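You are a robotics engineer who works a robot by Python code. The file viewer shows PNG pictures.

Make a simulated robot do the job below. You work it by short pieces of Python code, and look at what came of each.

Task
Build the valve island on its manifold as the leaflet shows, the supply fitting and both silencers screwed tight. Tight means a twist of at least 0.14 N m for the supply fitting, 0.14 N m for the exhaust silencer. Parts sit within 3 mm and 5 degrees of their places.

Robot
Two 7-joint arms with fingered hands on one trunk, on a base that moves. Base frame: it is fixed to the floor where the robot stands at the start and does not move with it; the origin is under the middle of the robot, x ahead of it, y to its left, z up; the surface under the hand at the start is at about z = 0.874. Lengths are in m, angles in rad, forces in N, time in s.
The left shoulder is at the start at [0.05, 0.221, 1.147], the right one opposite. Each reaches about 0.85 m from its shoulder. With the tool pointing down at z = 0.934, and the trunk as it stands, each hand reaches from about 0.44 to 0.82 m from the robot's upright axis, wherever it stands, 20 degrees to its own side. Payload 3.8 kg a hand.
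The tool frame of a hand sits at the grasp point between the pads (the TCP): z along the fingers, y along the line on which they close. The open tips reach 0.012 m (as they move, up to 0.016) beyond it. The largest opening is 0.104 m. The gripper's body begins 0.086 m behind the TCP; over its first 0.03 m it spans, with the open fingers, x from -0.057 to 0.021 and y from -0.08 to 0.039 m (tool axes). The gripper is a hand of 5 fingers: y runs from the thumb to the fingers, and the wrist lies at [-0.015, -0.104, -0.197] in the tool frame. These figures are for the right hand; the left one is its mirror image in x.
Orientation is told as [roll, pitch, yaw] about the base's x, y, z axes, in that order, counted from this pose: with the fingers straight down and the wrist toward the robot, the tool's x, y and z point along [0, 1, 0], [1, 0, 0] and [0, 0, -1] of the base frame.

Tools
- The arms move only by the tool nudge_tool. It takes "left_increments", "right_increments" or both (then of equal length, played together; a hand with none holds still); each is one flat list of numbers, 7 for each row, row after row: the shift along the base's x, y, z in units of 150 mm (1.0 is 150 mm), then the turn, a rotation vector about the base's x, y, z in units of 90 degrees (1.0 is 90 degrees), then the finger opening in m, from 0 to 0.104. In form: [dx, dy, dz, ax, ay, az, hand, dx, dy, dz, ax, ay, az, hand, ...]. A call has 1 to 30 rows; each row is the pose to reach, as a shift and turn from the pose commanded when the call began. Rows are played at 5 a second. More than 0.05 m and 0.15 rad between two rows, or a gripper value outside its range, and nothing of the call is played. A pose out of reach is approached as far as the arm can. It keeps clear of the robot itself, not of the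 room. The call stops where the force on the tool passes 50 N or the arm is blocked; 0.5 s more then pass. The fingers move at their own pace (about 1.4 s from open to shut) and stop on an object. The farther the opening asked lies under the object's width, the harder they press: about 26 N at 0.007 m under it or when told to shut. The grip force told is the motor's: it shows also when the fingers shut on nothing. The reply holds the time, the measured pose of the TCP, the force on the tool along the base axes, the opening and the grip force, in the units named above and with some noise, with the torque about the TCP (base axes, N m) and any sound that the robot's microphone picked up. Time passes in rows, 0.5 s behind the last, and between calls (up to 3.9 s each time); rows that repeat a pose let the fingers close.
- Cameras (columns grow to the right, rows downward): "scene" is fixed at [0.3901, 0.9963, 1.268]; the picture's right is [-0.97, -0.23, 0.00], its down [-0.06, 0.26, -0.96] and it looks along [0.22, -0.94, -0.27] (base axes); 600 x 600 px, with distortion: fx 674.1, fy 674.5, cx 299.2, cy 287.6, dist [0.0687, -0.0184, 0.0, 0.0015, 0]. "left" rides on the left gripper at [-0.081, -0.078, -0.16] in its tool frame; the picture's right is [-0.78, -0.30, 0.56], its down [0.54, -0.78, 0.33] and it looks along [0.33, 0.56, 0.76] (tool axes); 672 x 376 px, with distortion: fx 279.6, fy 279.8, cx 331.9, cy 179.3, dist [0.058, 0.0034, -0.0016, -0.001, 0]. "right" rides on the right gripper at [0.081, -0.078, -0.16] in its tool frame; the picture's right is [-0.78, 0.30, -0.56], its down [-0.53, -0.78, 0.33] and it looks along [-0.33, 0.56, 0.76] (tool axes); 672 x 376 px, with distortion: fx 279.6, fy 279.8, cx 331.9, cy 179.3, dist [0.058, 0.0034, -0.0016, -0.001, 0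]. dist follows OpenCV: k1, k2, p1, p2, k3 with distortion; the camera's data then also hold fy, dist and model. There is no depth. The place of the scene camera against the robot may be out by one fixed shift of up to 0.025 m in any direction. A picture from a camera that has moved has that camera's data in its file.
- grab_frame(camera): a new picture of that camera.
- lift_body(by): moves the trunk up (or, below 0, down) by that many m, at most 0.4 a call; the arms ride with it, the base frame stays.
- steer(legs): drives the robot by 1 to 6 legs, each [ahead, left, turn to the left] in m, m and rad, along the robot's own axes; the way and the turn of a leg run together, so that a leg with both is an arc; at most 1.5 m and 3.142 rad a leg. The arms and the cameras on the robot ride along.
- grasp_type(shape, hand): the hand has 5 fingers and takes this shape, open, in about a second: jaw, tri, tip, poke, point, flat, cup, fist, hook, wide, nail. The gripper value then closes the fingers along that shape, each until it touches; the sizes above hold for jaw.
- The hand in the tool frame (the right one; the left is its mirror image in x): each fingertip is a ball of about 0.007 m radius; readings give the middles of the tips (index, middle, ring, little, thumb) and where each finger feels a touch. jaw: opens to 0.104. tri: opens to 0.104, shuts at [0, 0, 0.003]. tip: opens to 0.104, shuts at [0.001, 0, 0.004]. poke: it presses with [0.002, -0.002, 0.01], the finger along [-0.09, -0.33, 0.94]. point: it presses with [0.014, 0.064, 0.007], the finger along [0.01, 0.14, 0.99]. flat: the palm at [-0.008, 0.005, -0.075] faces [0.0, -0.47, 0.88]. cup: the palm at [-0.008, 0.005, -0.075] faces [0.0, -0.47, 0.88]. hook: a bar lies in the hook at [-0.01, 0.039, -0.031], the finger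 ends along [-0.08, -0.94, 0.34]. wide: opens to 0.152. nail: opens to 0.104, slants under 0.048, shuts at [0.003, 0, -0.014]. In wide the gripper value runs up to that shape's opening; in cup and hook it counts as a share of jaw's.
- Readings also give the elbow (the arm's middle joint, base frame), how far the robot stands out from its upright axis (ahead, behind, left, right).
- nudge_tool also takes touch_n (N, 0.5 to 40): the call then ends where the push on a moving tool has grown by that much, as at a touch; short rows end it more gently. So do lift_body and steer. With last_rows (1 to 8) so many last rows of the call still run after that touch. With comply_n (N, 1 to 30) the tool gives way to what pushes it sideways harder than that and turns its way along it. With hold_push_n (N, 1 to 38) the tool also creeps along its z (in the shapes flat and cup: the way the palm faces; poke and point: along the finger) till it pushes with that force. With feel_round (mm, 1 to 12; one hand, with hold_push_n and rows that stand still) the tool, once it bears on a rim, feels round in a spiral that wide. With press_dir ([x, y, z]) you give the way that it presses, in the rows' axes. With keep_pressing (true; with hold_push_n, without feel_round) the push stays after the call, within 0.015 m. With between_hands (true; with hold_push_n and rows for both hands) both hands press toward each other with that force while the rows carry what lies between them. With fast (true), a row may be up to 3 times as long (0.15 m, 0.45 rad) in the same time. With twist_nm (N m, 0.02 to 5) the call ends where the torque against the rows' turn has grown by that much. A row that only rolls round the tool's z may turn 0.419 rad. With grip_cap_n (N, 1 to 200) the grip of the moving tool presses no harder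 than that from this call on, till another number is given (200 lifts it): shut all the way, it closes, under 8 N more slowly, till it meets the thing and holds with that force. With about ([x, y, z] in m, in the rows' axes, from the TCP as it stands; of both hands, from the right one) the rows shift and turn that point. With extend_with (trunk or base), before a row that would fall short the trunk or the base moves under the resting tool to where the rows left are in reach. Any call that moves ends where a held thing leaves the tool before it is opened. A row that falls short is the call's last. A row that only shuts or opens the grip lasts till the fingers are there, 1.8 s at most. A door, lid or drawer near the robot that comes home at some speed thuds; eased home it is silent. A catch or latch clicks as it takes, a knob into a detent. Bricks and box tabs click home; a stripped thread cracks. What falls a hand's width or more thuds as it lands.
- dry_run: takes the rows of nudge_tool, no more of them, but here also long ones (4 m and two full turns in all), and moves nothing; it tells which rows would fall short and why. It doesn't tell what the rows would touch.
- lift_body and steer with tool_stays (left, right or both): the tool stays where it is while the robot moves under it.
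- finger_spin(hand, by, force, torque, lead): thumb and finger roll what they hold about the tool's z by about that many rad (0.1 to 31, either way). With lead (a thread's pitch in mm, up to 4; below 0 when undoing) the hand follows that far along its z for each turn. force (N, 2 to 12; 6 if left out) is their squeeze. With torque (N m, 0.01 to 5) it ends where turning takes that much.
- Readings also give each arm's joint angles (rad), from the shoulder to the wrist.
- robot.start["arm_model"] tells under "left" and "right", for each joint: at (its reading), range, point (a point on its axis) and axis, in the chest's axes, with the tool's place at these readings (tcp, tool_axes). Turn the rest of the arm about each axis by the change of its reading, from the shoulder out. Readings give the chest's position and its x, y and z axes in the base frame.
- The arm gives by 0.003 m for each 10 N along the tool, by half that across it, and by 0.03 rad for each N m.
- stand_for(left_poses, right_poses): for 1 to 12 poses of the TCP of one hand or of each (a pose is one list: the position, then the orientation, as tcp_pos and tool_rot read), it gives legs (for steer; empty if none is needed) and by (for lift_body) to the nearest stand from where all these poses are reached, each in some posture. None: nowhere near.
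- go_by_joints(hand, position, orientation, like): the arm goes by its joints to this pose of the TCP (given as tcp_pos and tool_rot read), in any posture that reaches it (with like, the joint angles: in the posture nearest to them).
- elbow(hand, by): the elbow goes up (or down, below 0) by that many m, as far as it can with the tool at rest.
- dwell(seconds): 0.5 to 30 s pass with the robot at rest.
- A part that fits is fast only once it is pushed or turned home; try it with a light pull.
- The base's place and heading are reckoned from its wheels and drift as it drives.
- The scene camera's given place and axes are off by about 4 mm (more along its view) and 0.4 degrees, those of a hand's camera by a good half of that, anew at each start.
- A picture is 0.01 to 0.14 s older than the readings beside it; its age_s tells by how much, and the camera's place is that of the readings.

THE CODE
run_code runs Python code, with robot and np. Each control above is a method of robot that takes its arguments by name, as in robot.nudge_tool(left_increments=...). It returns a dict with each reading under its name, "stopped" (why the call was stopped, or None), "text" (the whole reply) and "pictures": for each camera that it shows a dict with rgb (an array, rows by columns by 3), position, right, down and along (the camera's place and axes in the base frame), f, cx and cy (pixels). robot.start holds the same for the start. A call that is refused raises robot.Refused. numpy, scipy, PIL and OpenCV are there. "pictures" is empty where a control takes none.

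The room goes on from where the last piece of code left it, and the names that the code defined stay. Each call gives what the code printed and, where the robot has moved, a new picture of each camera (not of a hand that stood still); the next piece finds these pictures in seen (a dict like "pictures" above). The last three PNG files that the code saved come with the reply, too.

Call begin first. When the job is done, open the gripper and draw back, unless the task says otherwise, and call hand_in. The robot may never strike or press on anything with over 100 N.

Request:
begin()

```text
The code runs in /workdir/runs/start0.
time_s: 0.0
left_tcp_pos: [0.4123, 0.2873, 1.1797]
left_tool_rot: [-0.001, 0.0, 0.0]
left_wrist_force: [-0.7, 0.1, 0.4]
left_wrist_torque: [0.02, 0.0, 0.03]
left_finger_gap: 0.1036
left_gripper_force: 0.0
left_shape: jaw
left_fingertips: [[-0.0063, 0.0576, 0.0035], [0.0112, 0.0594, 0.0048], [0.0284, 0.0607, -0.0001], [0.0429, 0.0565, -0.0204], [0.0004, -0.0592, 0.0016]]
left_joint angles: [1.353, 1.1, -0.33, 2.124, 1.361, -2.011, 0.716]
left_elbow: [0.1913, 0.4757, 1.123]
right_tcp_pos: [0.4784, -0.1395, 1.1358]
right_tool_rot: [0.002, 0.002, 0.0]
right_wrist_force: [-0.3, 0.3, -0.6]
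right_wrist_torque: [-0.01, 0.02, -0.02]
right_finger_gap: 0.1036
right_gripper_force: 0.1
right_shape: jaw
right_fingertips: [[0.0059, 0.0582, 0.0031], [-0.0111, 0.059, 0.0039], [-0.0275, 0.0593, -0.0002], [-0.0424, 0.0572, -0.0187], [-0.0003, -0.0596, 0.0019]]
right_joint angles: [1.763, 0.836, -1.04, 2.032, -1.894, 1.794, -2.086]
right_elbow: [0.265, -0.4229, 1.1736]
trunk travel left (down, up): [-0.225, 0.231]
robot x, y, heading: [0.0007, -0.0001, -0.001]
stands out: [0.553, 0.316, 0.556, 0.495]
chest position: [0.0113, 0.0003, 1.1525]
chest axes: [[0.99, 0.0, -0.1411], [0.0, 1.0, 0.0], [0.1411, 0.0, 0.99]]
at 0 s; pictures: scene, right, left
```

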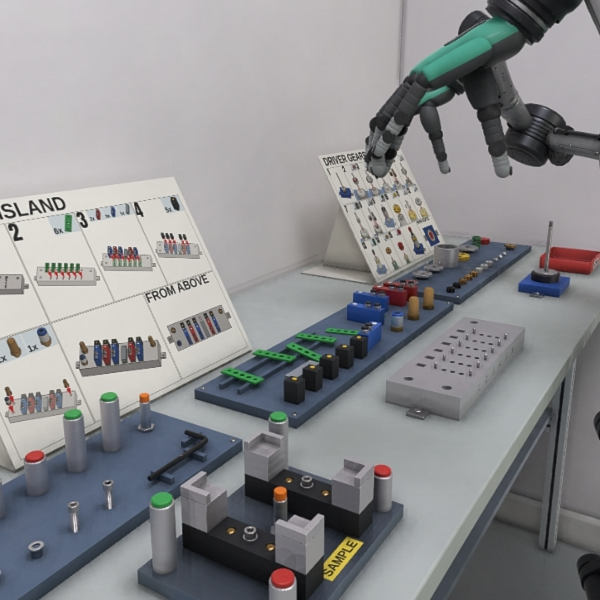

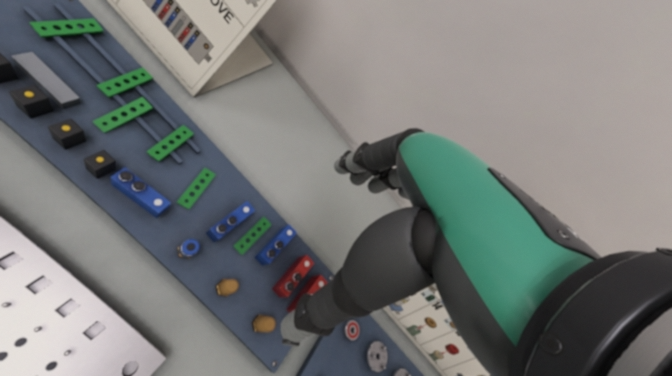

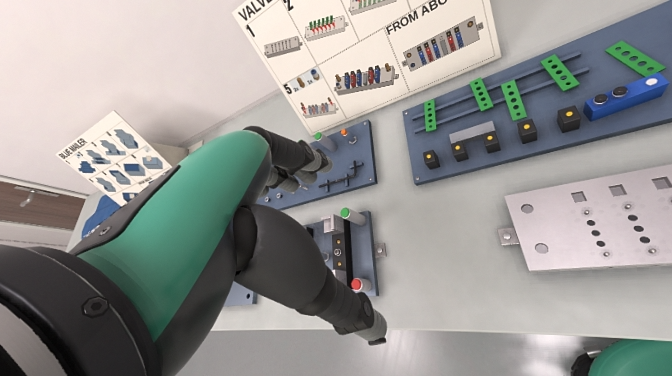

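```python
import cv2, json
from PIL import Image
print(robot.start.keys())
print(robot.start['arm_model'])
for k,p in robot.start['pictures'].items():
    print(k,{a:(b if a!='rgb' else b.shape) for a,b in p.items()})
def save(img,name,scale=1,box=None):
    if box is not None:
        x0,y0,x1,y1=box; img=img[y0:y1,x0:x1]
    im=cv2.resize(np.ascontiguousarray(img),None,fx=scale,fy=scale,interpolation=cv2.INTER_CUBIC)
    Image.fromarray(im).save(name)
P=robot.start['pictures']
save(P['scene']['rgb'],'a.png',4,(0,160,270,480))
save(P['left']['rgb'],'b.png',4,(220,0,520,150))
save(P['scene']['rgb'],'c.png',4,(180,260,540,440))
print([m for m in dir(robot) if not m.startswith('_')])
```

```text
dict_keys(['stopped', 'text', 'time_s', 'left_tcp_pos', 'left_tool_rot', 'left_wrist_force', 'left_wrist_torque', 'left_finger_gap', 'left_gripper_force', 'left_shape', 'left_fingertips', 'left_joint angles', 'left_elbow', 'right_tcp_pos', 'right_tool_rot', 'right_wrist_force', 'right_wrist_torque', 'right_finger_gap', 'right_gripper_force', 'right_shape', 'right_fingertips', 'right_joint angles', 'right_elbow', 'trunk travel left (down, up)', 'robot x, y, heading', 'stands out', 'chest position', 'chest axes', 'pictures', 'arm_model'])
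{'left': {'at': [1.35263, 1.09903, -0.33057, 2.12441, 1.36118, -2.0101, 0.71541], 'range': [[-1.15192, 2.96706], [-0.40143, 2.56563], [-2.56563, 2.56563], [0.03491, 2.51327], [-2.86234, 2.86234], [-2.00713, 2.00713], [-3.00197, 3.00197]], 'point': [[0.0397, 0.152, 0.0002], [0.0397, 0.2211, 0.0002], [0.0786, 0.2991, -0.0084], [0.1837, 0.4768, -0.003], [0.2214, 0.4346, 0.0902], [0.2617, 0.3021, 0.265], [0.3007, 0.3021, 0.2262]], 'axis': [[0.0, -1.0, 0.0], [0.2162, 0.0, 0.9763], [-0.4437, -0.8908, 0.0982], [0.7524, -0.4299, -0.4992], [-0.1808, 0.5939, -0.7839], [-0.463, -0.7546, -0.4649], [-0.7085, -0.0001, 0.7057]], 'slides': [False, False, False, False, False, False, False], 'tcp': [0.3929, 0.2872, 0.0845], 'tool_axes': [[0.0001, 1.0, 0.0003], [0.99, -0.0001, 0.1411], [0.1411, 0.0003, -0.99]]}, 'right': {'at': [1.76208, 0.83531, -1.03952, 2.03174, -1.89333, 1.79437, -2.08637], 'range': [[-1.15192, 2.96706], [-0.40143, 2.56563], [-2.56563, 2.56563], [0.03491, 2.51327], [-2.86234, 2.86234], [-2.00713, 2.00713], [-3.00197, 3.00197]], 'point': [[0.0397, -0.1521, 0.0002], [0.0397, -0.2211, 0.0002], [0.0974, -0.2861, 0.0114], [0.2477, -0.4206, 0.0558], [0.2914, -0.3436, 0.1196], [0.3322, -0.1546, 0.2306], [0.3711, -0.1545, 0.1917]], 'axis': [[0.0, -1.0, 0.0], [0.1903, 0.0, -0.9817], [0.6586, -0.7415, 0.1276], [-0.5329, -0.34, 0.7748], [0.1829, 0.8478, 0.4978], [-0.6146, 0.4938, -0.6152], [0.7077, 0.0006, -0.7065]], 'slides': [False, False, False, False, False, False, False], 'tcp': [0.4632, -0.1394, 0.0499], 'tool_axes': [[0.0002, 1.0, 0.001], [0.9902, -0.0003, 0.14], [0.14, 0.001, -0.9902]]}}
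scene {'position': array([0.3901, 0.9963, 1.268 ]), 'right': array([-0.9737, -0.2278,  0.    ]), 'down': array([-0.0612,  0.2617, -0.9632]), 'along': array([ 0.2195, -0.9379, -0.2688]), 'f': 674.1, 'cx': 299.2, 'cy': 287.6, 'fy': 674.5, 'dist': array([ 0.0687, -0.0184,  0.    ,  0.0015,  0.    ]), 'model': 'radial', 'age_s': 0.074, 'rgb': (600, 600, 3)}
right {'position': array([ 0.4003, -0.0583,  1.2946]), 'right': array([ 0.2966, -0.7768,  0.5556]), 'down': array([-0.7778, -0.5341, -0.3314]), 'along': array([ 0.5542, -0.3338, -0.7626]), 'f': 279.6, 'cx': 331.9, 'cy': 179.3, 'fy': 279.8, 'dist': array([ 0.058 ,  0.0034, -0.0016, -0.001 ,  0.    ]), 'model': 'radial', 'age_s': 0.031, 'rgb': (376, 672, 3)}
left {'position': array([0.3353, 0.2072, 1.3394]), 'right': array([-0.2955, -0.7763, -0.5569]), 'down': array([-0.777 ,  0.5345, -0.3326]), 'along': array([ 0.5558,  0.3345, -0.7611]), 'f': 279.6, 'cx': 331.9, 'cy': 179.3, 'fy': 279.8, 'dist': array([ 0.058 ,  0.0034, -0.0016, -0.001 ,  0.    ]), 'model': 'radial', 'age_s': 0.03, 'rgb': (376, 672, 3)}
['Refused', 'start']
at 0 s; pictures: a.png, b.png, c.png
```

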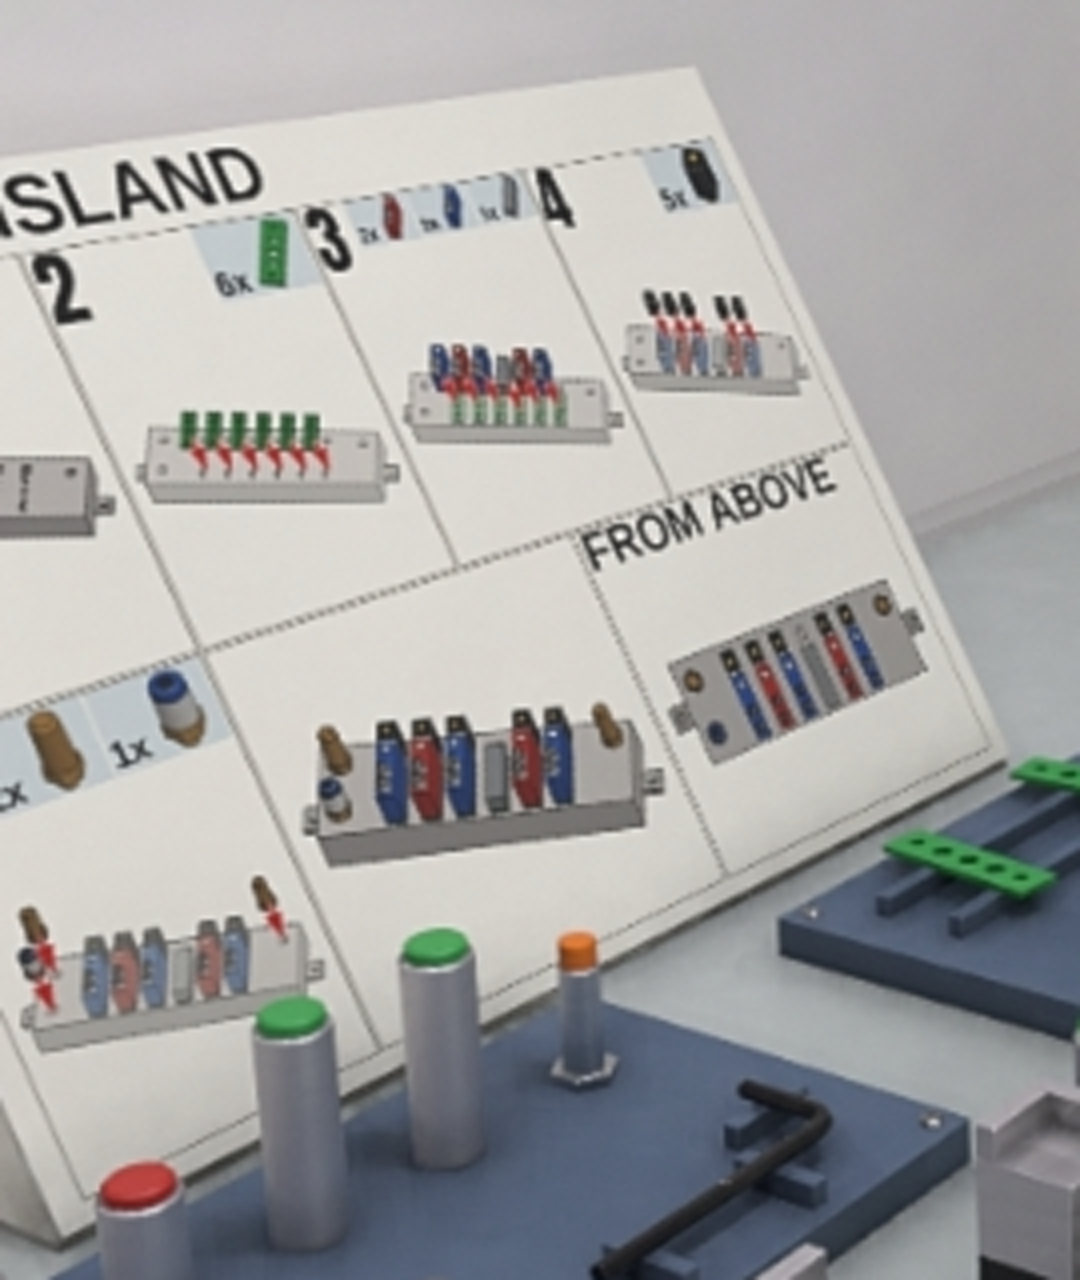

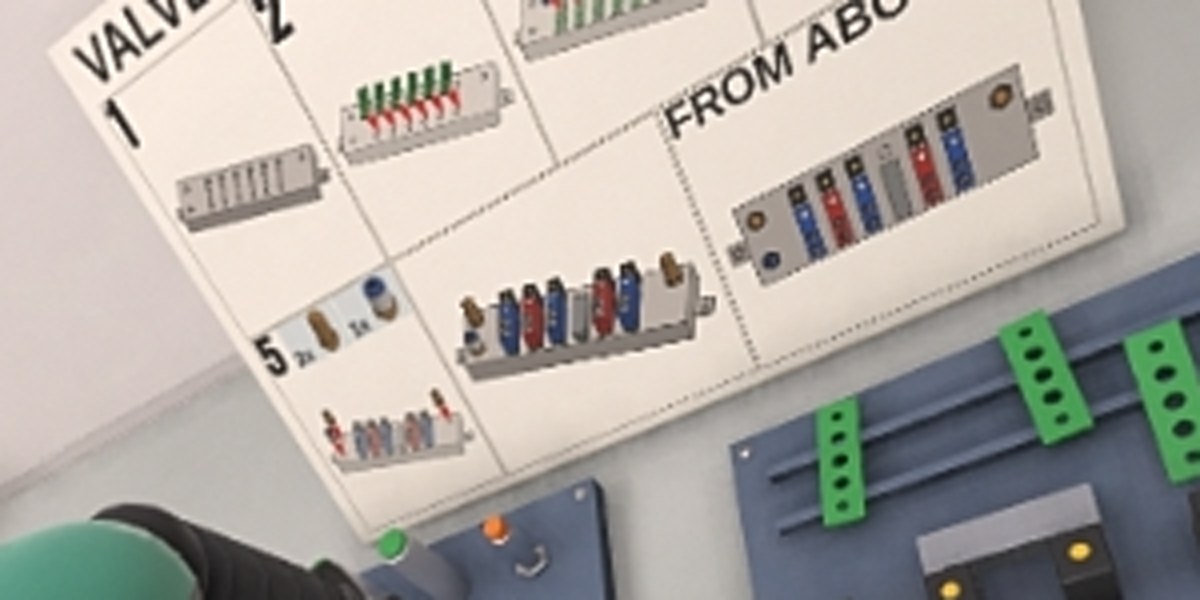

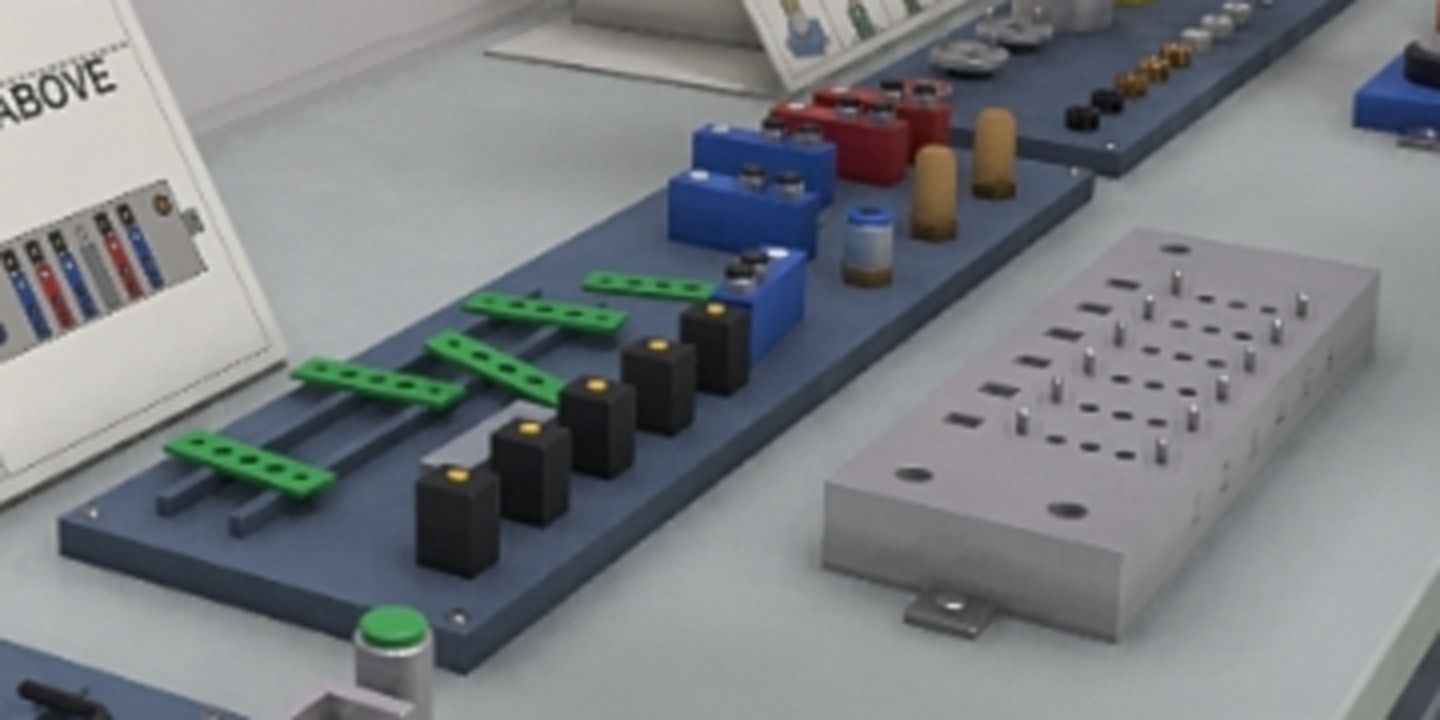

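```python
from scipy.spatial.transform import Rotation as Rot
np.set_printoptions(precision=4,suppress=True,linewidth=160)
R0=np.array([[0,1,0],[1,0,0],[0,0,-1.]]).T
def rpy2R(r): return Rot.from_euler('xyz',r).as_matrix()@R0
def R2rpy(R): return Rot.from_matrix(R@R0.T).as_euler('xyz')
def Kof(p): return np.array([[p['f'],0,p['cx']],[0,p.get('fy',p['f']),p['cy']],[0,0,1.]])
def Rc(p):
    M=np.array([p['right'],p['down'],p['along']],float).T
    U,_,V=np.linalg.svd(M); return U@V
def ray(p,uv):
    n=cv2.undistortPoints(np.array([[uv]],float),Kof(p),np.array(p['dist'],float))[0,0]
    d=Rc(p)@np.array([n[0],n[1],1.]); return np.array(p['position'],float),d/np.linalg.norm(d)
def onz(p,uv,z):
    o,d=ray(p,uv); return o+d*(z-o[2])/d[2]
def proj(p,X):
    X=np.atleast_2d(np.array(X,float)); Xc=(X-p['position'])@Rc(p)
    return cv2.projectPoints(Xc,np.zeros(3),np.zeros(3),Kof(p),np.array(p['dist'],float))[0][:,0]
def tri(obs):
    A=np.zeros((3,3));b=np.zeros(3)
    for p,uv in obs:
        o,d=ray(p,uv);M=np.eye(3)-np.outer(d,d);A+=M;b+=M@o
    X=np.linalg.solve(A,b)
    return X,[float(np.linalg.norm(proj(p,X)[0]-uv).round(1)) for p,uv in obs]
S,L,Rr=P['scene'],P['left'],P['right']
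print('hole near-left',tri([(S,(180+1067/4,260+510/4)),(L,(541,248))]))
print('hole far-left',tri([(S,(180+914/4,260+474/4)),(L,(527,208))]))
print('coil1',tri([(S,(180+458/4,260+474/4)),(L,(429,157))]))
print('coil5',tri([(S,(180+716/4,260+309/4)),(L,(569,114)),(Rr,(98,160))]))
print('hole far-right',tri([(S,(180+1175/4,260+249/4)),(Rr,(130,369))]))
print('leaflet br',tri([(S,(251,351)),(L,(501,57)),(Rr,(193,95))]))
print('leaflet tr',onz(S,(174,177),1.08))
print('leaflet tl',onz(L,(232,12),1.08))
def ortho(p,z,xr,yr,res=0.0005):
    xs=np.arange(xr[1],xr[0],-res); ys=np.arange(yr[1],yr[0],-res)
    Y,X=np.meshgrid(ys,xs)
    W=np.stack([X.ravel(),Y.ravel(),np.full(X.size,z)],1)
    Xc=(W-p['position'])@Rc(p)
    x=Xc[:,0]/Xc[:,2];y=Xc[:,1]/Xc[:,2];k1,k2,p1,p2,k3=p['dist'];r2=x*x+y*y
    g=1+k1*r2+k2*r2*r2
    u=p['f']*(x*g+2*p1*x*y+p2*(r2+2*x*x))+p['cx'];v=p['fy']*(y*g+p1*(r2+2*y*y)+2*p2*x*y)+p['cy']
    u[Xc[:,2]<0.01]=-10
    return cv2.remap(p['rgb'],u.reshape(X.shape).astype(np.float32),v.reshape(X.shape).astype(np.float32),cv2.INTER_CUBIC)
def grid(im,xr,yr,res,step=0.02):
    im=im.copy()
    for x in np.arange(np.ceil(xr[0]/step)*step,xr[1],step):
        r=int(round((xr[1]-x)/res)); cv2.line(im,(0,r),(10,r),(255,255,0),1); cv2.putText(im,'%.3f'%x,(12,r+4),0,0.4,(255,255,0),1)
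        for y in np.arange(np.ceil(yr[0]/step)*step,yr[1],step):
            c=int(round((yr[1]-y)/res)); cv2.drawMarker(im,(c,r),(255,0,255),cv2.MARKER_CROSS,5,1)
    for y in np.arange(np.ceil(yr[0]/step)*step,yr[1],step):
        c=int(round((yr[1]-y)/res)); cv2.line(im,(c,0),(c,10),(255,255,0),1); cv2.putText(im,'%.3f'%y,(c-18,22),0,0.4,(255,255,0),1)
    return im
def oview(p,z,xr,yr,res,name,step=0.02):
    im=grid(ortho(p,z,xr,yr,res),xr,yr,res,step); Image.fromarray(im).save(name); return im
oview(L,0.895,(0.3,0.85),(-0.3,0.55),0.0007,'a.png',0.05)
oview(Rr,0.895,(0.3,0.85),(-0.3,0.55),0.0007,'b.png',0.05);
```

```text
hole near-left (array([0.3889, 0.1726, 0.9115]), [0.1, 0.1])
hole far-left (array([0.4373, 0.1562, 0.9117]), [0.9, 1.0])
coil1 (array([0.5737, 0.2183, 0.9214]), [4.2, 3.3])
coil5 (array([0.5174, 0.0483, 0.9207]), [3.4, 5.7, 4.7])
hole far-right (array([ 0.3549, -0.0995,  0.9132]), [1.9, 4.7])
leaflet br (array([0.6887, 0.034 , 0.8771]), [4.8, 3.6, 2.2])
leaflet tr [ 1.0816 -0.5875  1.08  ]
leaflet tl [1.1019 0.4101 1.08  ]
at 0 s; pictures: a.png, b.png
```

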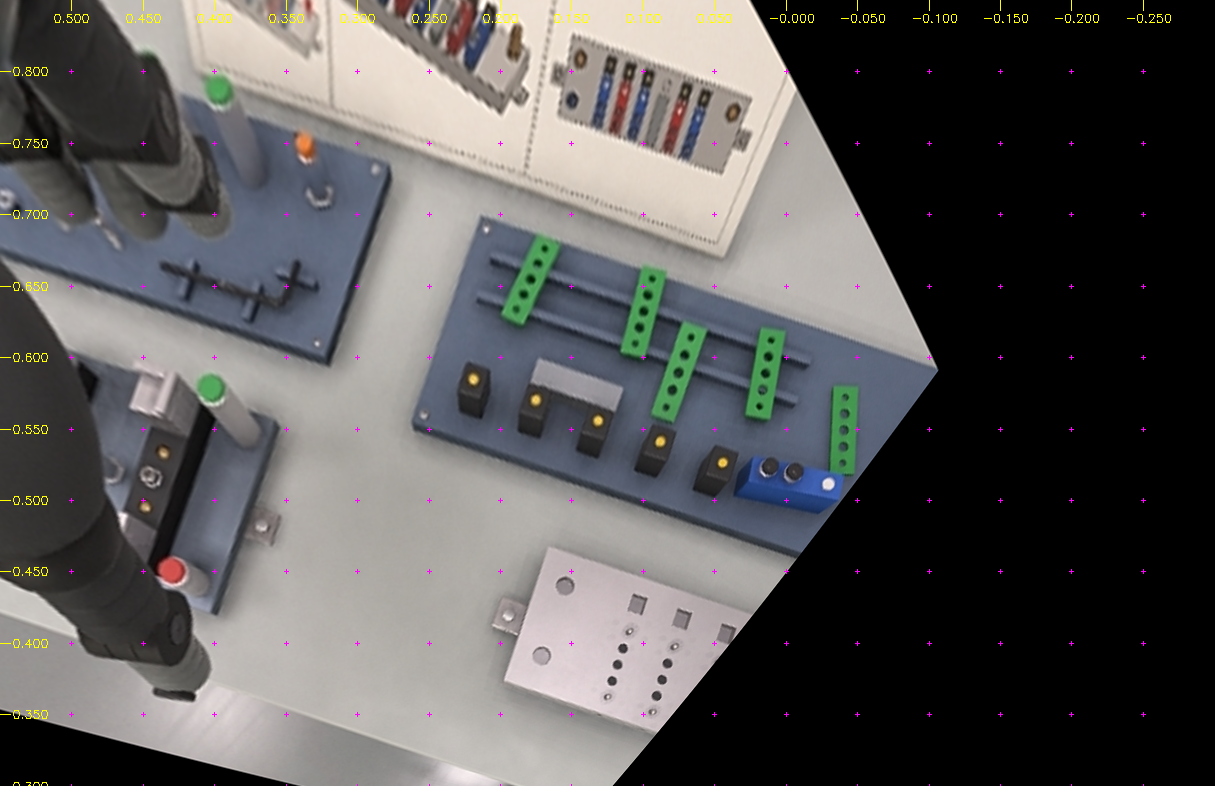

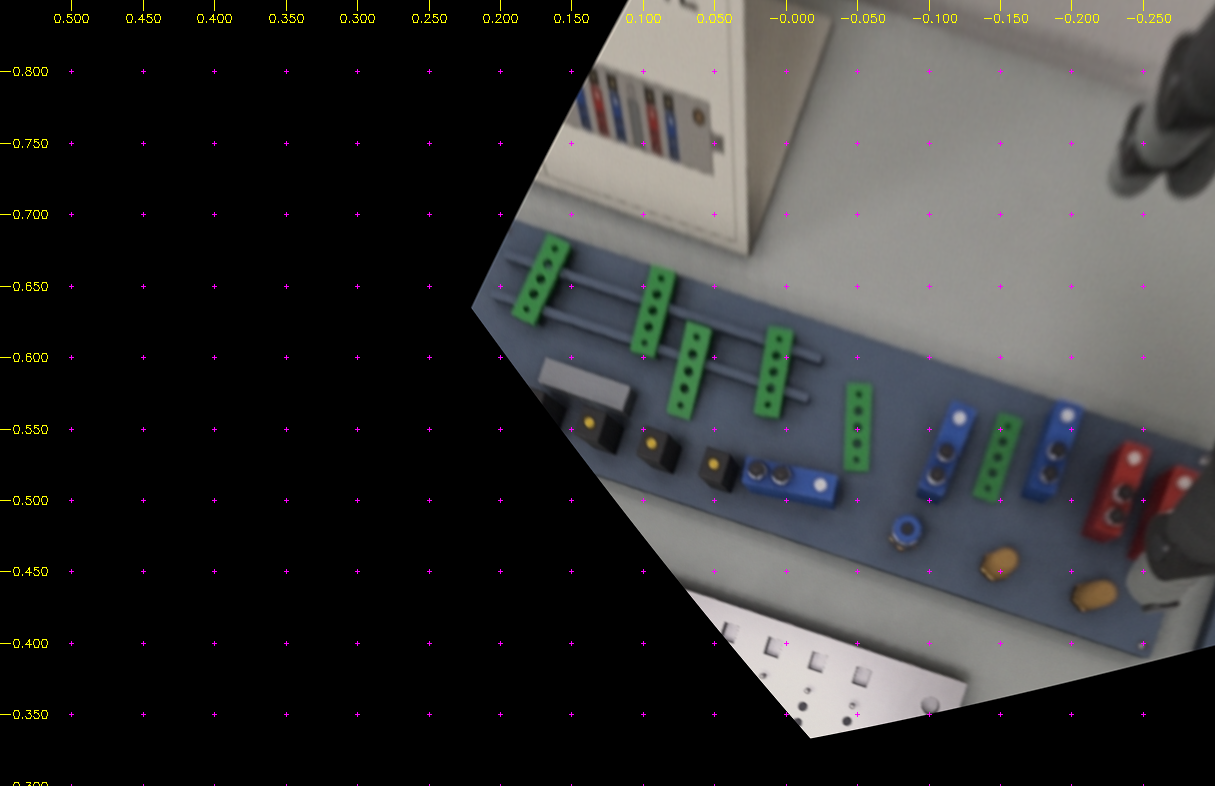

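```python
import time
ST=dict(robot.start)
GRIP={'left':0.104,'right':0.104}
def upd(r):
    global ST
    for k,v in r.items():
        if k!='pictures': ST[k]=v
    return r
def pose(h): return np.array(ST[h+'_tcp_pos'],float), rpy2R(ST[h+'_tool_rot'])
def brief(h,r=None):
    r=r or ST
    print(h,'t',r['time_s'],'pos',np.array(r[h+'_tcp_pos']),'rot',np.degrees(r[h+'_tool_rot']).round(2),'F',r[h+'_wrist_force'],'T',r[h+'_wrist_torque'],'gap',r[h+'_finger_gap'],'gf',r[h+'_gripper_force'],'stop',r['stopped'])
def mkrows(dp,rv,g,step=0.03,rstep=0.12,hold=1,n=None):
    dp=np.array(dp,float);rv=np.array(rv,float)
    if n is None: n=int(max(1,np.ceil(np.linalg.norm(dp)/step),np.ceil(np.linalg.norm(rv)/rstep)))
    rows=[]
    for i in list(range(1,n+1))+[n]*hold:
        rows+=list(dp*i/n/0.15)+list(rv*i/n/(np.pi/2))+[g]
    return [float(x) for x in rows]
def rel(h,dp=(0,0,0),rv=(0,0,0),g=None,step=0.03,rstep=0.12,hold=1,n=None,quiet=False,**kw):
    if g is not None: GRIP[h]=g
    r=upd(robot.nudge_tool(**{h+'_increments':mkrows(dp,rv,GRIP[h],step,rstep,hold,n)},**kw))
    if not quiet or r['stopped']: brief(h)
    return r
def delta(h,p,R):
    p0,Ra=pose(h)
    dp=np.zeros(3) if p is None else np.array(p)-p0
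    rv=np.zeros(3) if R is None else Rot.from_matrix(R@Ra.T).as_rotvec()
    return dp,rv
def move(h,p=None,R=None,**kw):
    dp,rv=delta(h,p,R); return rel(h,dp,rv,**kw)
def dry(h,p,R):
    dp,rv=delta(h,p,R)
    return robot.dry_run(**{h+'_increments':mkrows(dp,rv,GRIP[h],0.05,0.15,0)})
def Ryaw(d,pitch=0,roll=0): return rpy2R(np.radians([roll,pitch,d]))
print(dry('left',[0.37,0.05,0.94],Ryaw(-17))['text'])
print(dry('left',[0.37,0.05,0.94],Ryaw(-107))['text'])
print(dry('right',[0.37,0.05,0.94],Ryaw(-17))['text'])
print(dry('right',[0.37,0.05,0.94],Ryaw(73))['text'])
for h,yaws in(('left',(-17,-107)),('right',(-17,73))):
  for yw in yaws:
    ps=[[x,y,z,0,0,np.radians(yw)] for x,y,z in [(0.41,0.11,0.91),(0.36,-0.05,0.91),(0.39,0.17,0.94),(0.355,-0.1,0.94),(0.65,0.18,0.89),(0.5,-0.26,0.9),(0.43,-0.21,0.91),(0.41,0.11,1.0),(0.36,-0.05,1.0)]]
    print(h,yw,robot.stand_for(**{h+'_poses':ps}))
```

```text
every row is in reach
left fingertips at the last pose, as now bent (base frame): [[0.423, 0.027, 0.938], [0.429, 0.043, 0.937], [0.435, 0.059, 0.941], [0.437, 0.074, 0.96], [0.313, 0.067, 0.939]]
every row is in reach
left fingertips at the last pose, as now bent (base frame): [[0.347, -0.004, 0.938], [0.363, -0.01, 0.937], [0.379, -0.016, 0.941], [0.394, -0.017, 0.96], [0.387, 0.106, 0.939]]
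every row is in reach
right fingertips at the last pose, as now bent (base frame): [[0.426, 0.039, 0.938], [0.422, 0.022, 0.937], [0.417, 0.006, 0.941], [0.41, -0.008, 0.96], [0.312, 0.067, 0.939]]
every row is in reach
right fingertips at the last pose, as now bent (base frame): [[0.38, 0.107, 0.938], [0.396, 0.103, 0.937], [0.412, 0.098, 0.941], [0.426, 0.092, 0.96], [0.351, -0.006, 0.939]]
left -17 {'stopped': None, 'text': 'legs: [[-0.075, -0.075, 0.0], [0.0, 0.0, -0.262]]\nby: -0.2', 'legs': [[-0.075, -0.075, 0.0], [0.0, 0.0, -0.262]], 'by': -0.2, 'pictures': {}}
left -107 {'stopped': None, 'text': 'legs: [[0.075, 0.0, 0.0], [0.0, 0.0, -0.262]]\nby: 0.0', 'legs': [[0.075, 0.0, 0.0], [0.0, 0.0, -0.262]], 'by': 0.0, 'pictures': {}}
right -17 {'stopped': None, 'text': 'legs: [[0.0, 0.3, 0.0]]\nby: -0.2', 'legs': [[0.0, 0.3, 0.0]], 'by': -0.2, 'pictures': {}}
right 73 {'stopped': None, 'text': 'legs: [[0.075, 0.225, 0.0]]\nby: 0.0', 'legs': [[0.075, 0.225, 0.0]], 'by': 0.0, 'pictures': {}}
at 0 s; pictures: scene
```

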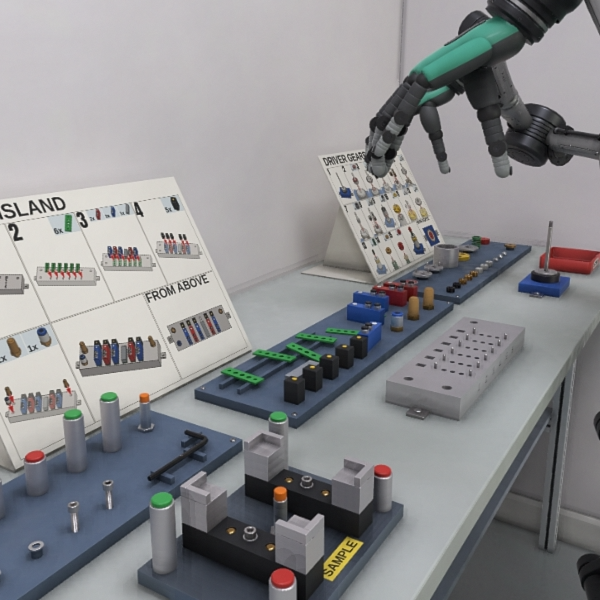

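```python
R=Ryaw(-48,-10)
print(dry('left',[0.66,0.20,1.03],R)['text'])
r=move('left',[0.55,0.25,1.12],R)
r=move('left',[0.655,0.19,1.03],R)
p=r['pictures']['left']; print(r['text'])
save(p['rgb'],'a.png',2)
```

```text
every row is in reach
left fingertips at the last pose, as now bent (base frame): [[0.694, 0.153, 1.038], [0.707, 0.164, 1.037], [0.72, 0.175, 1.041], [0.727, 0.189, 1.059], [0.621, 0.243, 1.019]]
left t 2.3 pos [0.5483 0.2514 1.1213] rot [  0.29  -9.91 -47.84] F [0.0, -0.3, -0.5] T [0.04, 0.02, 0.02] gap 0.1036 gf 0.1 stop None
left t 4.1 pos [0.6567 0.1896 1.0301] rot [  0.06  -9.8  -48.3 ] F [0.2, 0.5, 0.3] T [-0.02, -0.01, -0.02] gap 0.1036 gf 0.1 stop None
Traceback (most recent call last):
  File "code4", line 6, in <module>
    p=r['pictures']['left']; print(r['text'])
      ~~~~~~~~~~~~~^^^^^^^^
KeyError: 'left'
at 4 s; pictures: scene, left
```

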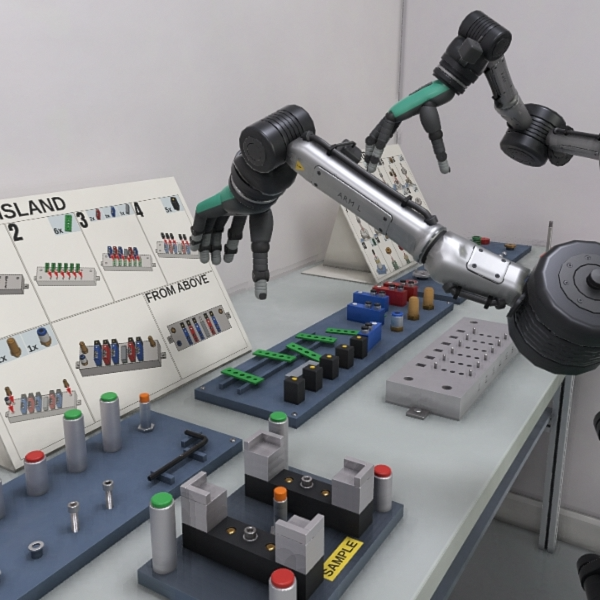

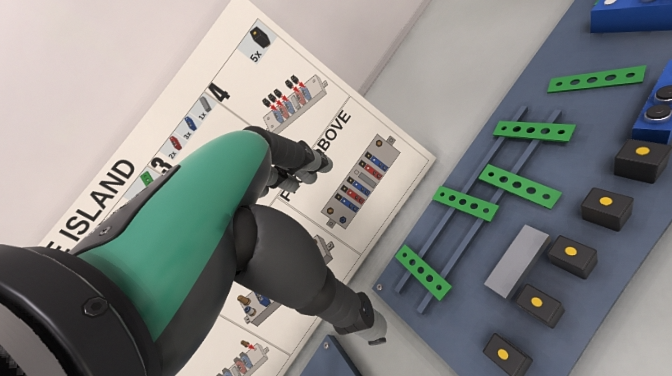

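```python
SN=[]
def snap(c='left',n=1):
    ims=[];ps=[];rs=[]
    for i in range(n):
        r=robot.grab_frame(camera=c); upd(r) ; p=dict(r['pictures'][c]); ims.append(p['rgb'].astype(np.float32)); ps.append(p); rs.append(r)
    p=dict(ps[-1]); p['rgb']=np.clip(np.mean(ims,0)+0.5,0,255).astype(np.uint8)
    p['position']=np.mean([q['position'] for q in ps],0)
    for k in('right','down','along'): p[k]=np.mean([q[k] for q in ps],0)
    p['cam']=c;p['id']=len(SN);p['raw']=[{k:v for k,v in r.items() if k!='pictures'} for r in rs]
    p['allpos']=np.array([q['position'] for q in ps])
    SN.append(p); return p
t=time.time();p=snap('left',4);print(time.time()-t)
print(p['raw'][0]); print(p['allpos']); print([r['time_s'] for r in p['raw']])
save(np.rot90(p['rgb'][60:260,250:450],-1),'a.png',6)
```

```text
2.591073989868164
{'stopped': None, 'text': 'taken', 'taken': ''}
[[0.5289 0.2147 1.1745]
 [0.5289 0.2147 1.1745]
 [0.5289 0.2147 1.1745]
 [0.5289 0.2147 1.1745]]
Traceback (most recent call last):
  File "code5", line 14, in <module>
    print(p['raw'][0]); print(p['allpos']); print([r['time_s'] for r in p['raw']])
                                                   ~^^^^^^^^^^
KeyError: 'time_s'
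at 4 s; pictures: none, as the robot has not moved
```

```python
print({k:v for k,v in p.items() if k not in('rgb','raw')})
print({k:v for k,v in seen['left'].items() if k not in('rgb','raw')})
print(ST['left_tcp_pos'],ST['left_tool_rot'])
save(np.rot90(p['rgb'][60:260,250:450],-1),'a.png',6)
a=robot.grab_frame(camera='left')['pictures']['left']['rgb'].astype(float);b=robot.grab_frame(camera='left')['pictures']['left']['rgb'].astype(float)
print((a-b).std())
for i in range(3):
    r=upd(robot.dwell(seconds=0.5)); brief('left'); print(robot.grab_frame(camera='left')['pictures']['left']['position'])
print(r['text'])
```

```text
{'position': array([0.5289, 0.2147, 1.1745]), 'right': array([-0.7098, -0.3689, -0.6001]), 'down': array([-0.0714,  0.8852, -0.4597]), 'along': array([ 0.7007, -0.2835, -0.6547]), 'f': 279.6, 'cx': 331.9, 'cy': 179.3, 'fy': 279.8, 'dist': array([ 0.058 ,  0.0034, -0.0016, -0.001 ,  0.    ]), 'model': 'radial', 'age_s': 0.051, 'cam': 'left', 'id': 0, 'allpos': array([[0.5289, 0.2147, 1.1745],
       [0.5289, 0.2147, 1.1745],
       [0.5289, 0.2147, 1.1745],
       [0.5289, 0.2147, 1.1745]])}
{'position': array([0.5289, 0.2147, 1.1745]), 'right': array([-0.7098, -0.3689, -0.6001]), 'down': array([-0.0714,  0.8852, -0.4597]), 'along': array([ 0.7007, -0.2835, -0.6547]), 'f': 279.6, 'cx': 331.9, 'cy': 179.3, 'fy': 279.8, 'dist': array([ 0.058 ,  0.0034, -0.0016, -0.001 ,  0.    ]), 'model': 'radial', 'age_s': 0.051}
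[0.6567, 0.1896, 1.0301] [0.001, -0.171, -0.843]
6.271144892738706
left t 4.6 pos [0.6569 0.1896 1.0296] rot [ -0.23 -10.2  -48.24] F [0.4, -0.4, -0.3] T [0.01, 0.0, -0.01] gap 0.1036 gf 0.1 stop None
[0.5279 0.215  1.1734]
left t 5.1 pos [0.6569 0.1896 1.0297] rot [ -0.23 -10.2  -48.24] F [0.7, 0.6, 0.0] T [-0.01, 0.01, 0.0] gap 0.1036 gf 0.1 stop None
[0.5278 0.215  1.1735]
left t 5.6 pos [0.6569 0.1896 1.0298] rot [ -0.23 -10.2  -48.24] F [0.4, -0.2, 0.1] T [-0.02, -0.02, -0.01] gap 0.1036 gf 0.0 stop None
[0.5278 0.2151 1.1736]
time_s: 5.6
left_tcp_pos: [0.6569, 0.1896, 1.0298]
left_tool_rot: [-0.004, -0.178, -0.842]
left_wrist_force: [0.4, -0.2, 0.1]
left_mean force: [-0.02, -0.36, -0.31]
left_wrist_torque: [-0.02, -0.02, -0.01]
left_finger_gap: 0.1036
left_gripper_force: 0.0
left_shape: jaw
left_fingertips: [[-0.0063, 0.0576, 0.0035], [0.0112, 0.0594, 0.0048], [0.0284, 0.0607, -0.0001], [0.0429, 0.0565, -0.0204], [0.0004, -0.0592, 0.0016]]
left_joint angles: [1.29, 0.611, -0.623, 1.26, 1.349, -1.328, -0.466]
left_elbow: [0.2908, 0.3748, 1.0652]
right_tcp_pos: [0.4784, -0.1396, 1.1359]
right_tool_rot: [0.002, 0.002, 0.0]
right_wrist_force: [0.2, 0.2, 0.3]
right_mean force: [0.25, -0.09, 0.38]
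right_wrist_torque: [0.0, -0.02, -0.02]
right_finger_gap: 0.1036
right_gripper_force: 0.1
right_shape: jaw
right_fingertips: [[0.0059, 0.0582, 0.0031], [-0.0111, 0.059, 0.0039], [-0.0275, 0.0593, -0.0002], [-0.0424, 0.0572, -0.0187], [-0.0003, -0.0596, 0.0019]]
right_joint angles: [1.763, 0.836, -1.038, 2.032, -1.892, 1.796, -2.087]
right_elbow: [0.2639, -0.4222, 1.1707]
trunk travel left (down, up): [-0.225, 0.231]
robot x, y, heading: [0.0007, -0.0001, -0.001]
stands out: [0.735, 0.316, 0.45, 0.495]
chest position: [0.0115, 0.0003, 1.1522]
chest axes: [[0.99, 0.0, -0.1414], [0.0, 1.0, 0.0], [0.1414, 0.0, 0.99]]
at 6 s; pictures: scene, a.png
```

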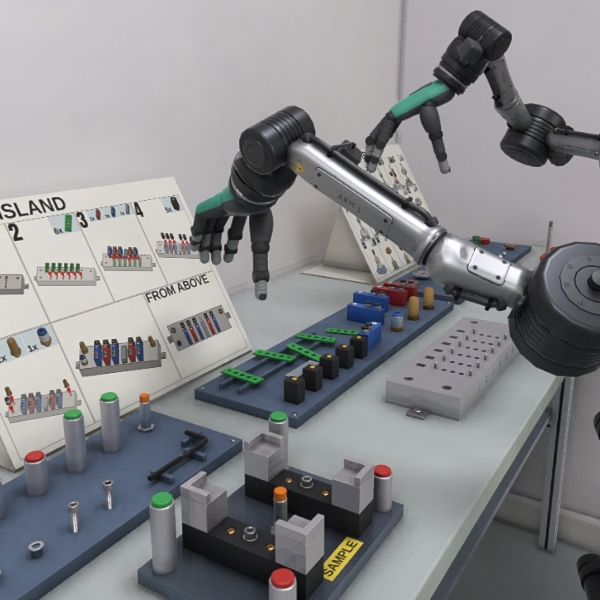

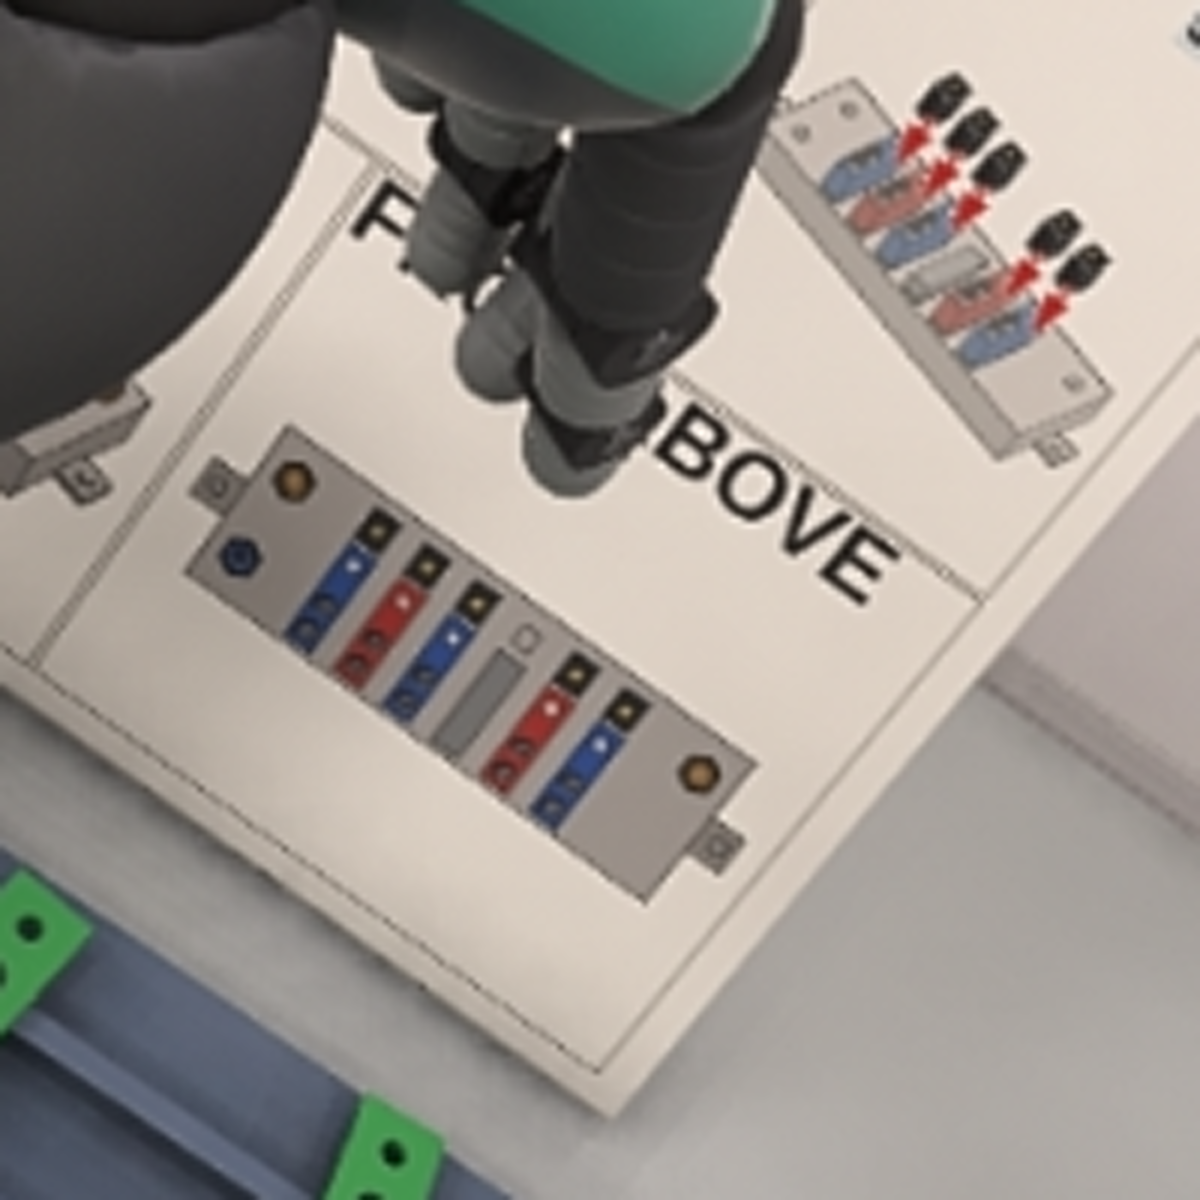

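```python
def snap(c='left',n=2,settle=0.5):
    if settle: upd(robot.dwell(seconds=settle))
    ims=[]
    for i in range(n):
        r=robot.grab_frame(camera=c); p=dict(r['pictures'][c]); ims.append(p['rgb'].astype(np.float32))
    p['rgb']=np.clip(np.mean(ims,0)+0.5,0,255).astype(np.uint8)
    p['cam']=c;p['id']=len(SN);p['st']=dict(ST)
    SN.append(p); return p
print(dry('right',[0.42,-0.42,1.15],Ryaw(0))['text'])
move('right',[0.42,-0.42,1.15],Ryaw(0))
print(dry('left',[0.60,0.17,1.03],Ryaw(-107))['text'])
move('left',[0.60,0.17,1.03],Ryaw(-107))
p=snap();print(ST['left_joint angles'],ST['left_elbow'])
for q in [(0.65,0.18,0.89),(0.5,-0.26,0.91),(0.43,-0.21,0.92),(0.41,0.11,0.91),(0.36,-0.05,0.91),(0.39,0.17,0.94),(0.355,-0.1,0.94),(0.53,-0.14,0.89)]:
    print(q,dry('left',q,Ryaw(-107))['text'].split('left fingertips')[0])
```

```text
every row is in reach
right fingertips at the last pose, as now bent (base frame): [[0.476, -0.414, 1.148], [0.477, -0.431, 1.147], [0.477, -0.448, 1.151], [0.475, -0.463, 1.17], [0.359, -0.42, 1.148]]
right t 8.1 pos [ 0.416  -0.4191  1.1508] rot [0.11 0.11 0.  ] F [0.5, -1.2, 0.6] T [0.0, 0.01, -0.02] gap 0.1036 gf 0.0 stop None
every row is in reach
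left fingertips at the last pose, as now bent (base frame): [[0.577, 0.115, 1.027], [0.593, 0.109, 1.026], [0.609, 0.103, 1.03], [0.624, 0.102, 1.049], [0.617, 0.225, 1.028]]
left t 10.3 pos [0.5987 0.1711 1.0301] rot [   0.23   -0.23 -107.14] F [-0.3, 0.7, -0.4] T [0.0, 0.02, -0.02] gap 0.1036 gf 0.0 stop None
[1.56, 0.346, -0.73, 0.735, 1.541, -1.93, -1.428] [0.3324, 0.2976, 1.1256]
(0.65, 0.18, 0.89) left hand would fall short: row 2, 3 (row 2: the arm is stretched; short by 0.019 m and 0.0 rad; the last pose is in reach with the trunk moved by -0.1 m; with extend_with the robot looks for a place from which the rows are in reach)

(0.5, -0.26, 0.91) left hand would fall short: row 10 (row 10: joint 2 at its end (1 is at the shoulder); short by 0.025 m and 0.0 rad; the last pose is in reach with the trunk moved by -0.05 m; with extend_with the robot looks for a place from which the rows are in reach)

(0.43, -0.21, 0.92) every row is in reach

(0.41, 0.11, 0.91) every row is in reach

(0.36, -0.05, 0.91) every row is in reach

(0.39, 0.17, 0.94) every row is in reach

(0.355, -0.1, 0.94) every row is in reach

(0.53, -0.14, 0.89) every row is in reach
at 11 s; pictures: scene, right, left
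```

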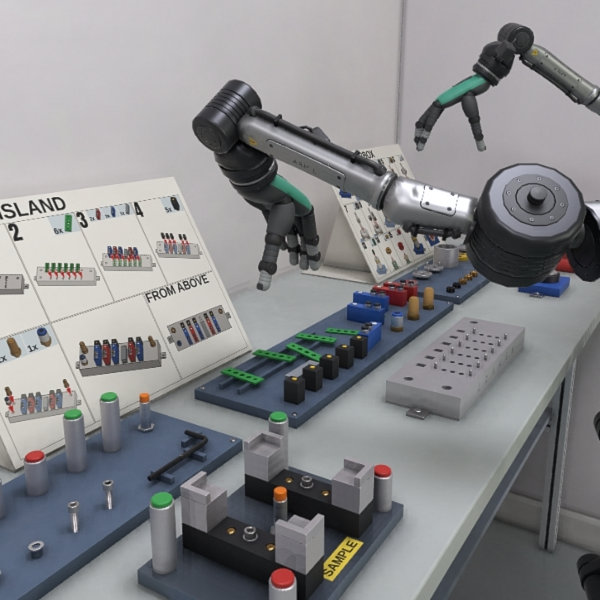

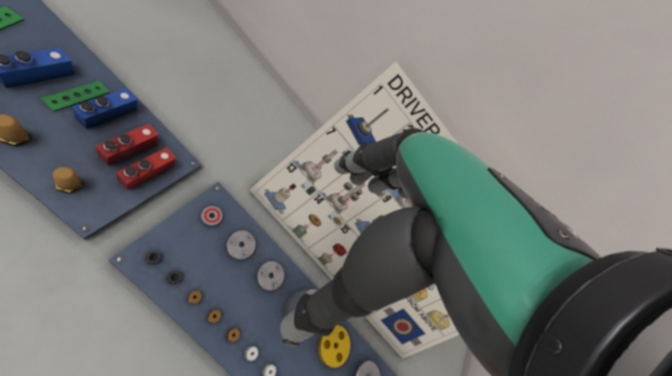

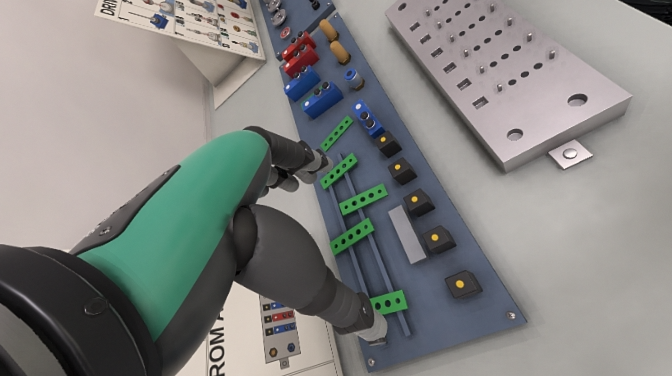

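```python
r=upd(robot.lift_body(by=-0.1,tool_stays='both')); print(r['text'])
for q in [(0.65,0.18,0.89),(0.5,-0.26,0.91),(0.43,-0.21,0.92),(0.41,0.11,0.91),(0.36,-0.05,0.91),(0.39,0.17,0.94),(0.355,-0.1,0.94),(0.53,-0.14,0.89),(0.36,-0.05,1.0),(0.39,0.11,1.0)]:
    print(q,dry('left',q,Ryaw(-107))['text'].split('left fingertips')[0])
```

```text
time_s: 13.1
left_tcp_pos: [0.5983, 0.1689, 1.0308]
left_tool_rot: [0.004, -0.003, -1.869]
left_wrist_force: [-0.4, -0.1, 0.1]
left_wrist_torque: [0.0, 0.0, 0.03]
left_finger_gap: 0.1036
left_gripper_force: 0.1
left_shape: jaw
left_fingertips: [[-0.0063, 0.0576, 0.0035], [0.0112, 0.0594, 0.0048], [0.0284, 0.0607, -0.0001], [0.0429, 0.0565, -0.0204], [0.0004, -0.0592, 0.0016]]
left_joint angles: [1.89, 0.436, -0.846, 0.869, 1.792, -2.009, -1.21]
left_elbow: [0.3632, 0.3252, 1.0623]
right_tcp_pos: [0.4139, -0.42, 1.1511]
right_tool_rot: [0.002, 0.0, 0.0]
right_wrist_force: [-0.6, 1.0, 1.0]
right_wrist_torque: [0.01, 0.01, -0.02]
right_finger_gap: 0.1033
right_gripper_force: 0.1
right_shape: jaw
right_fingertips: [[0.0059, 0.0582, 0.0031], [-0.0111, 0.059, 0.0039], [-0.0275, 0.0593, -0.0002], [-0.0424, 0.0572, -0.0187], [-0.0003, -0.0596, 0.0019]]
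right_joint angles: [1.946, 1.381, -0.611, 1.768, -1.592, 1.997, -2.806]
right_elbow: [0.1594, -0.5053, 1.0622]
trunk travel left (down, up): [-0.125, 0.331]
robot x, y, heading: [0.0006, -0.0001, -0.001]
stands out: [0.698, 0.316, 0.398, 0.57]
chest position: [0.0507, 0.0, 1.0454]
chest axes: [[0.9603, 0.0, -0.2789], [0.0, 1.0, 0.0001], [0.2789, -0.0001, 0.9603]]
(0.65, 0.18, 0.89) every row is in reach

(0.5, -0.26, 0.91) every row is in reach

(0.43, -0.21, 0.92) every row is in reach

(0.41, 0.11, 0.91) every row is in reach

(0.36, -0.05, 0.91) every row is in reach

(0.39, 0.17, 0.94) every row is in reach

(0.355, -0.1, 0.94) every row is in reach

(0.53, -0.14, 0.89) every row is in reach

(0.36, -0.05, 1.0) every row is in reach

(0.39, 0.11, 1.0) every row is in reach
at 13 s; pictures: scene
```

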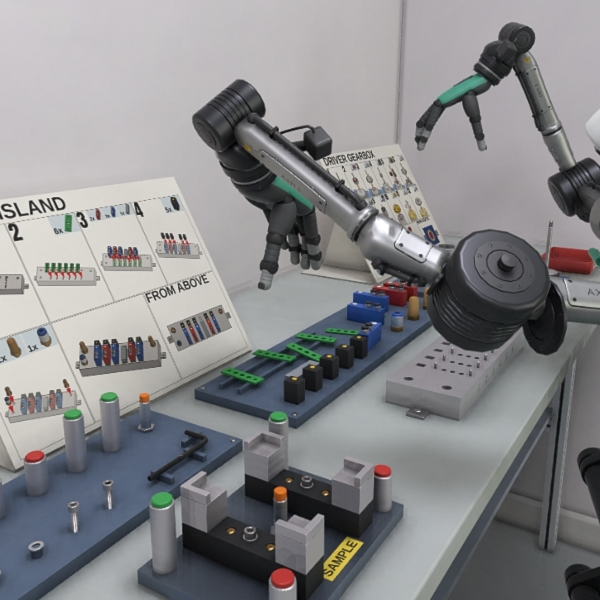

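```python
def goto(p,R=None,h='left',**kw):
    r=move(h,p,R,**kw); return r
V={}
goto([0.46,0.08,1.0],Ryaw(-107)); V['m1']=snap(); print(ST['left_elbow'],ST['left_joint angles'])
goto([0.42,0.0,0.97],Ryaw(-107)); V['m2']=snap(); print(ST['left_elbow'],ST['left_joint angles'])
save(V['m1']['rgb'],'a.png',2);save(V['m2']['rgb'],'b.png',2)
```

```text
left t 14.9 pos [0.46   0.0806 0.9985] rot [   0.      0.29 -106.86] F [0.3, -0.1, -0.8] T [-0.01, 0.0, -0.01] gap 0.1036 gf 0.0 stop None
[0.3321, 0.3908, 1.0222] [1.73, 0.695, -0.923, 1.728, 2.033, -1.682, -0.703]
left t 16.8 pos [0.4211 0.0023 0.971 ] rot [   0.11    0.   -106.97] F [-0.4, 0.3, -0.7] T [-0.02, 0.02, 0.0] gap 0.1036 gf 0.1 stop None
[0.3513, 0.3577, 1.012] [1.714, 0.583, -1.004, 1.864, 1.948, -1.522, -0.532]
at 17 s; pictures: scene, left, a.png, b.png
```

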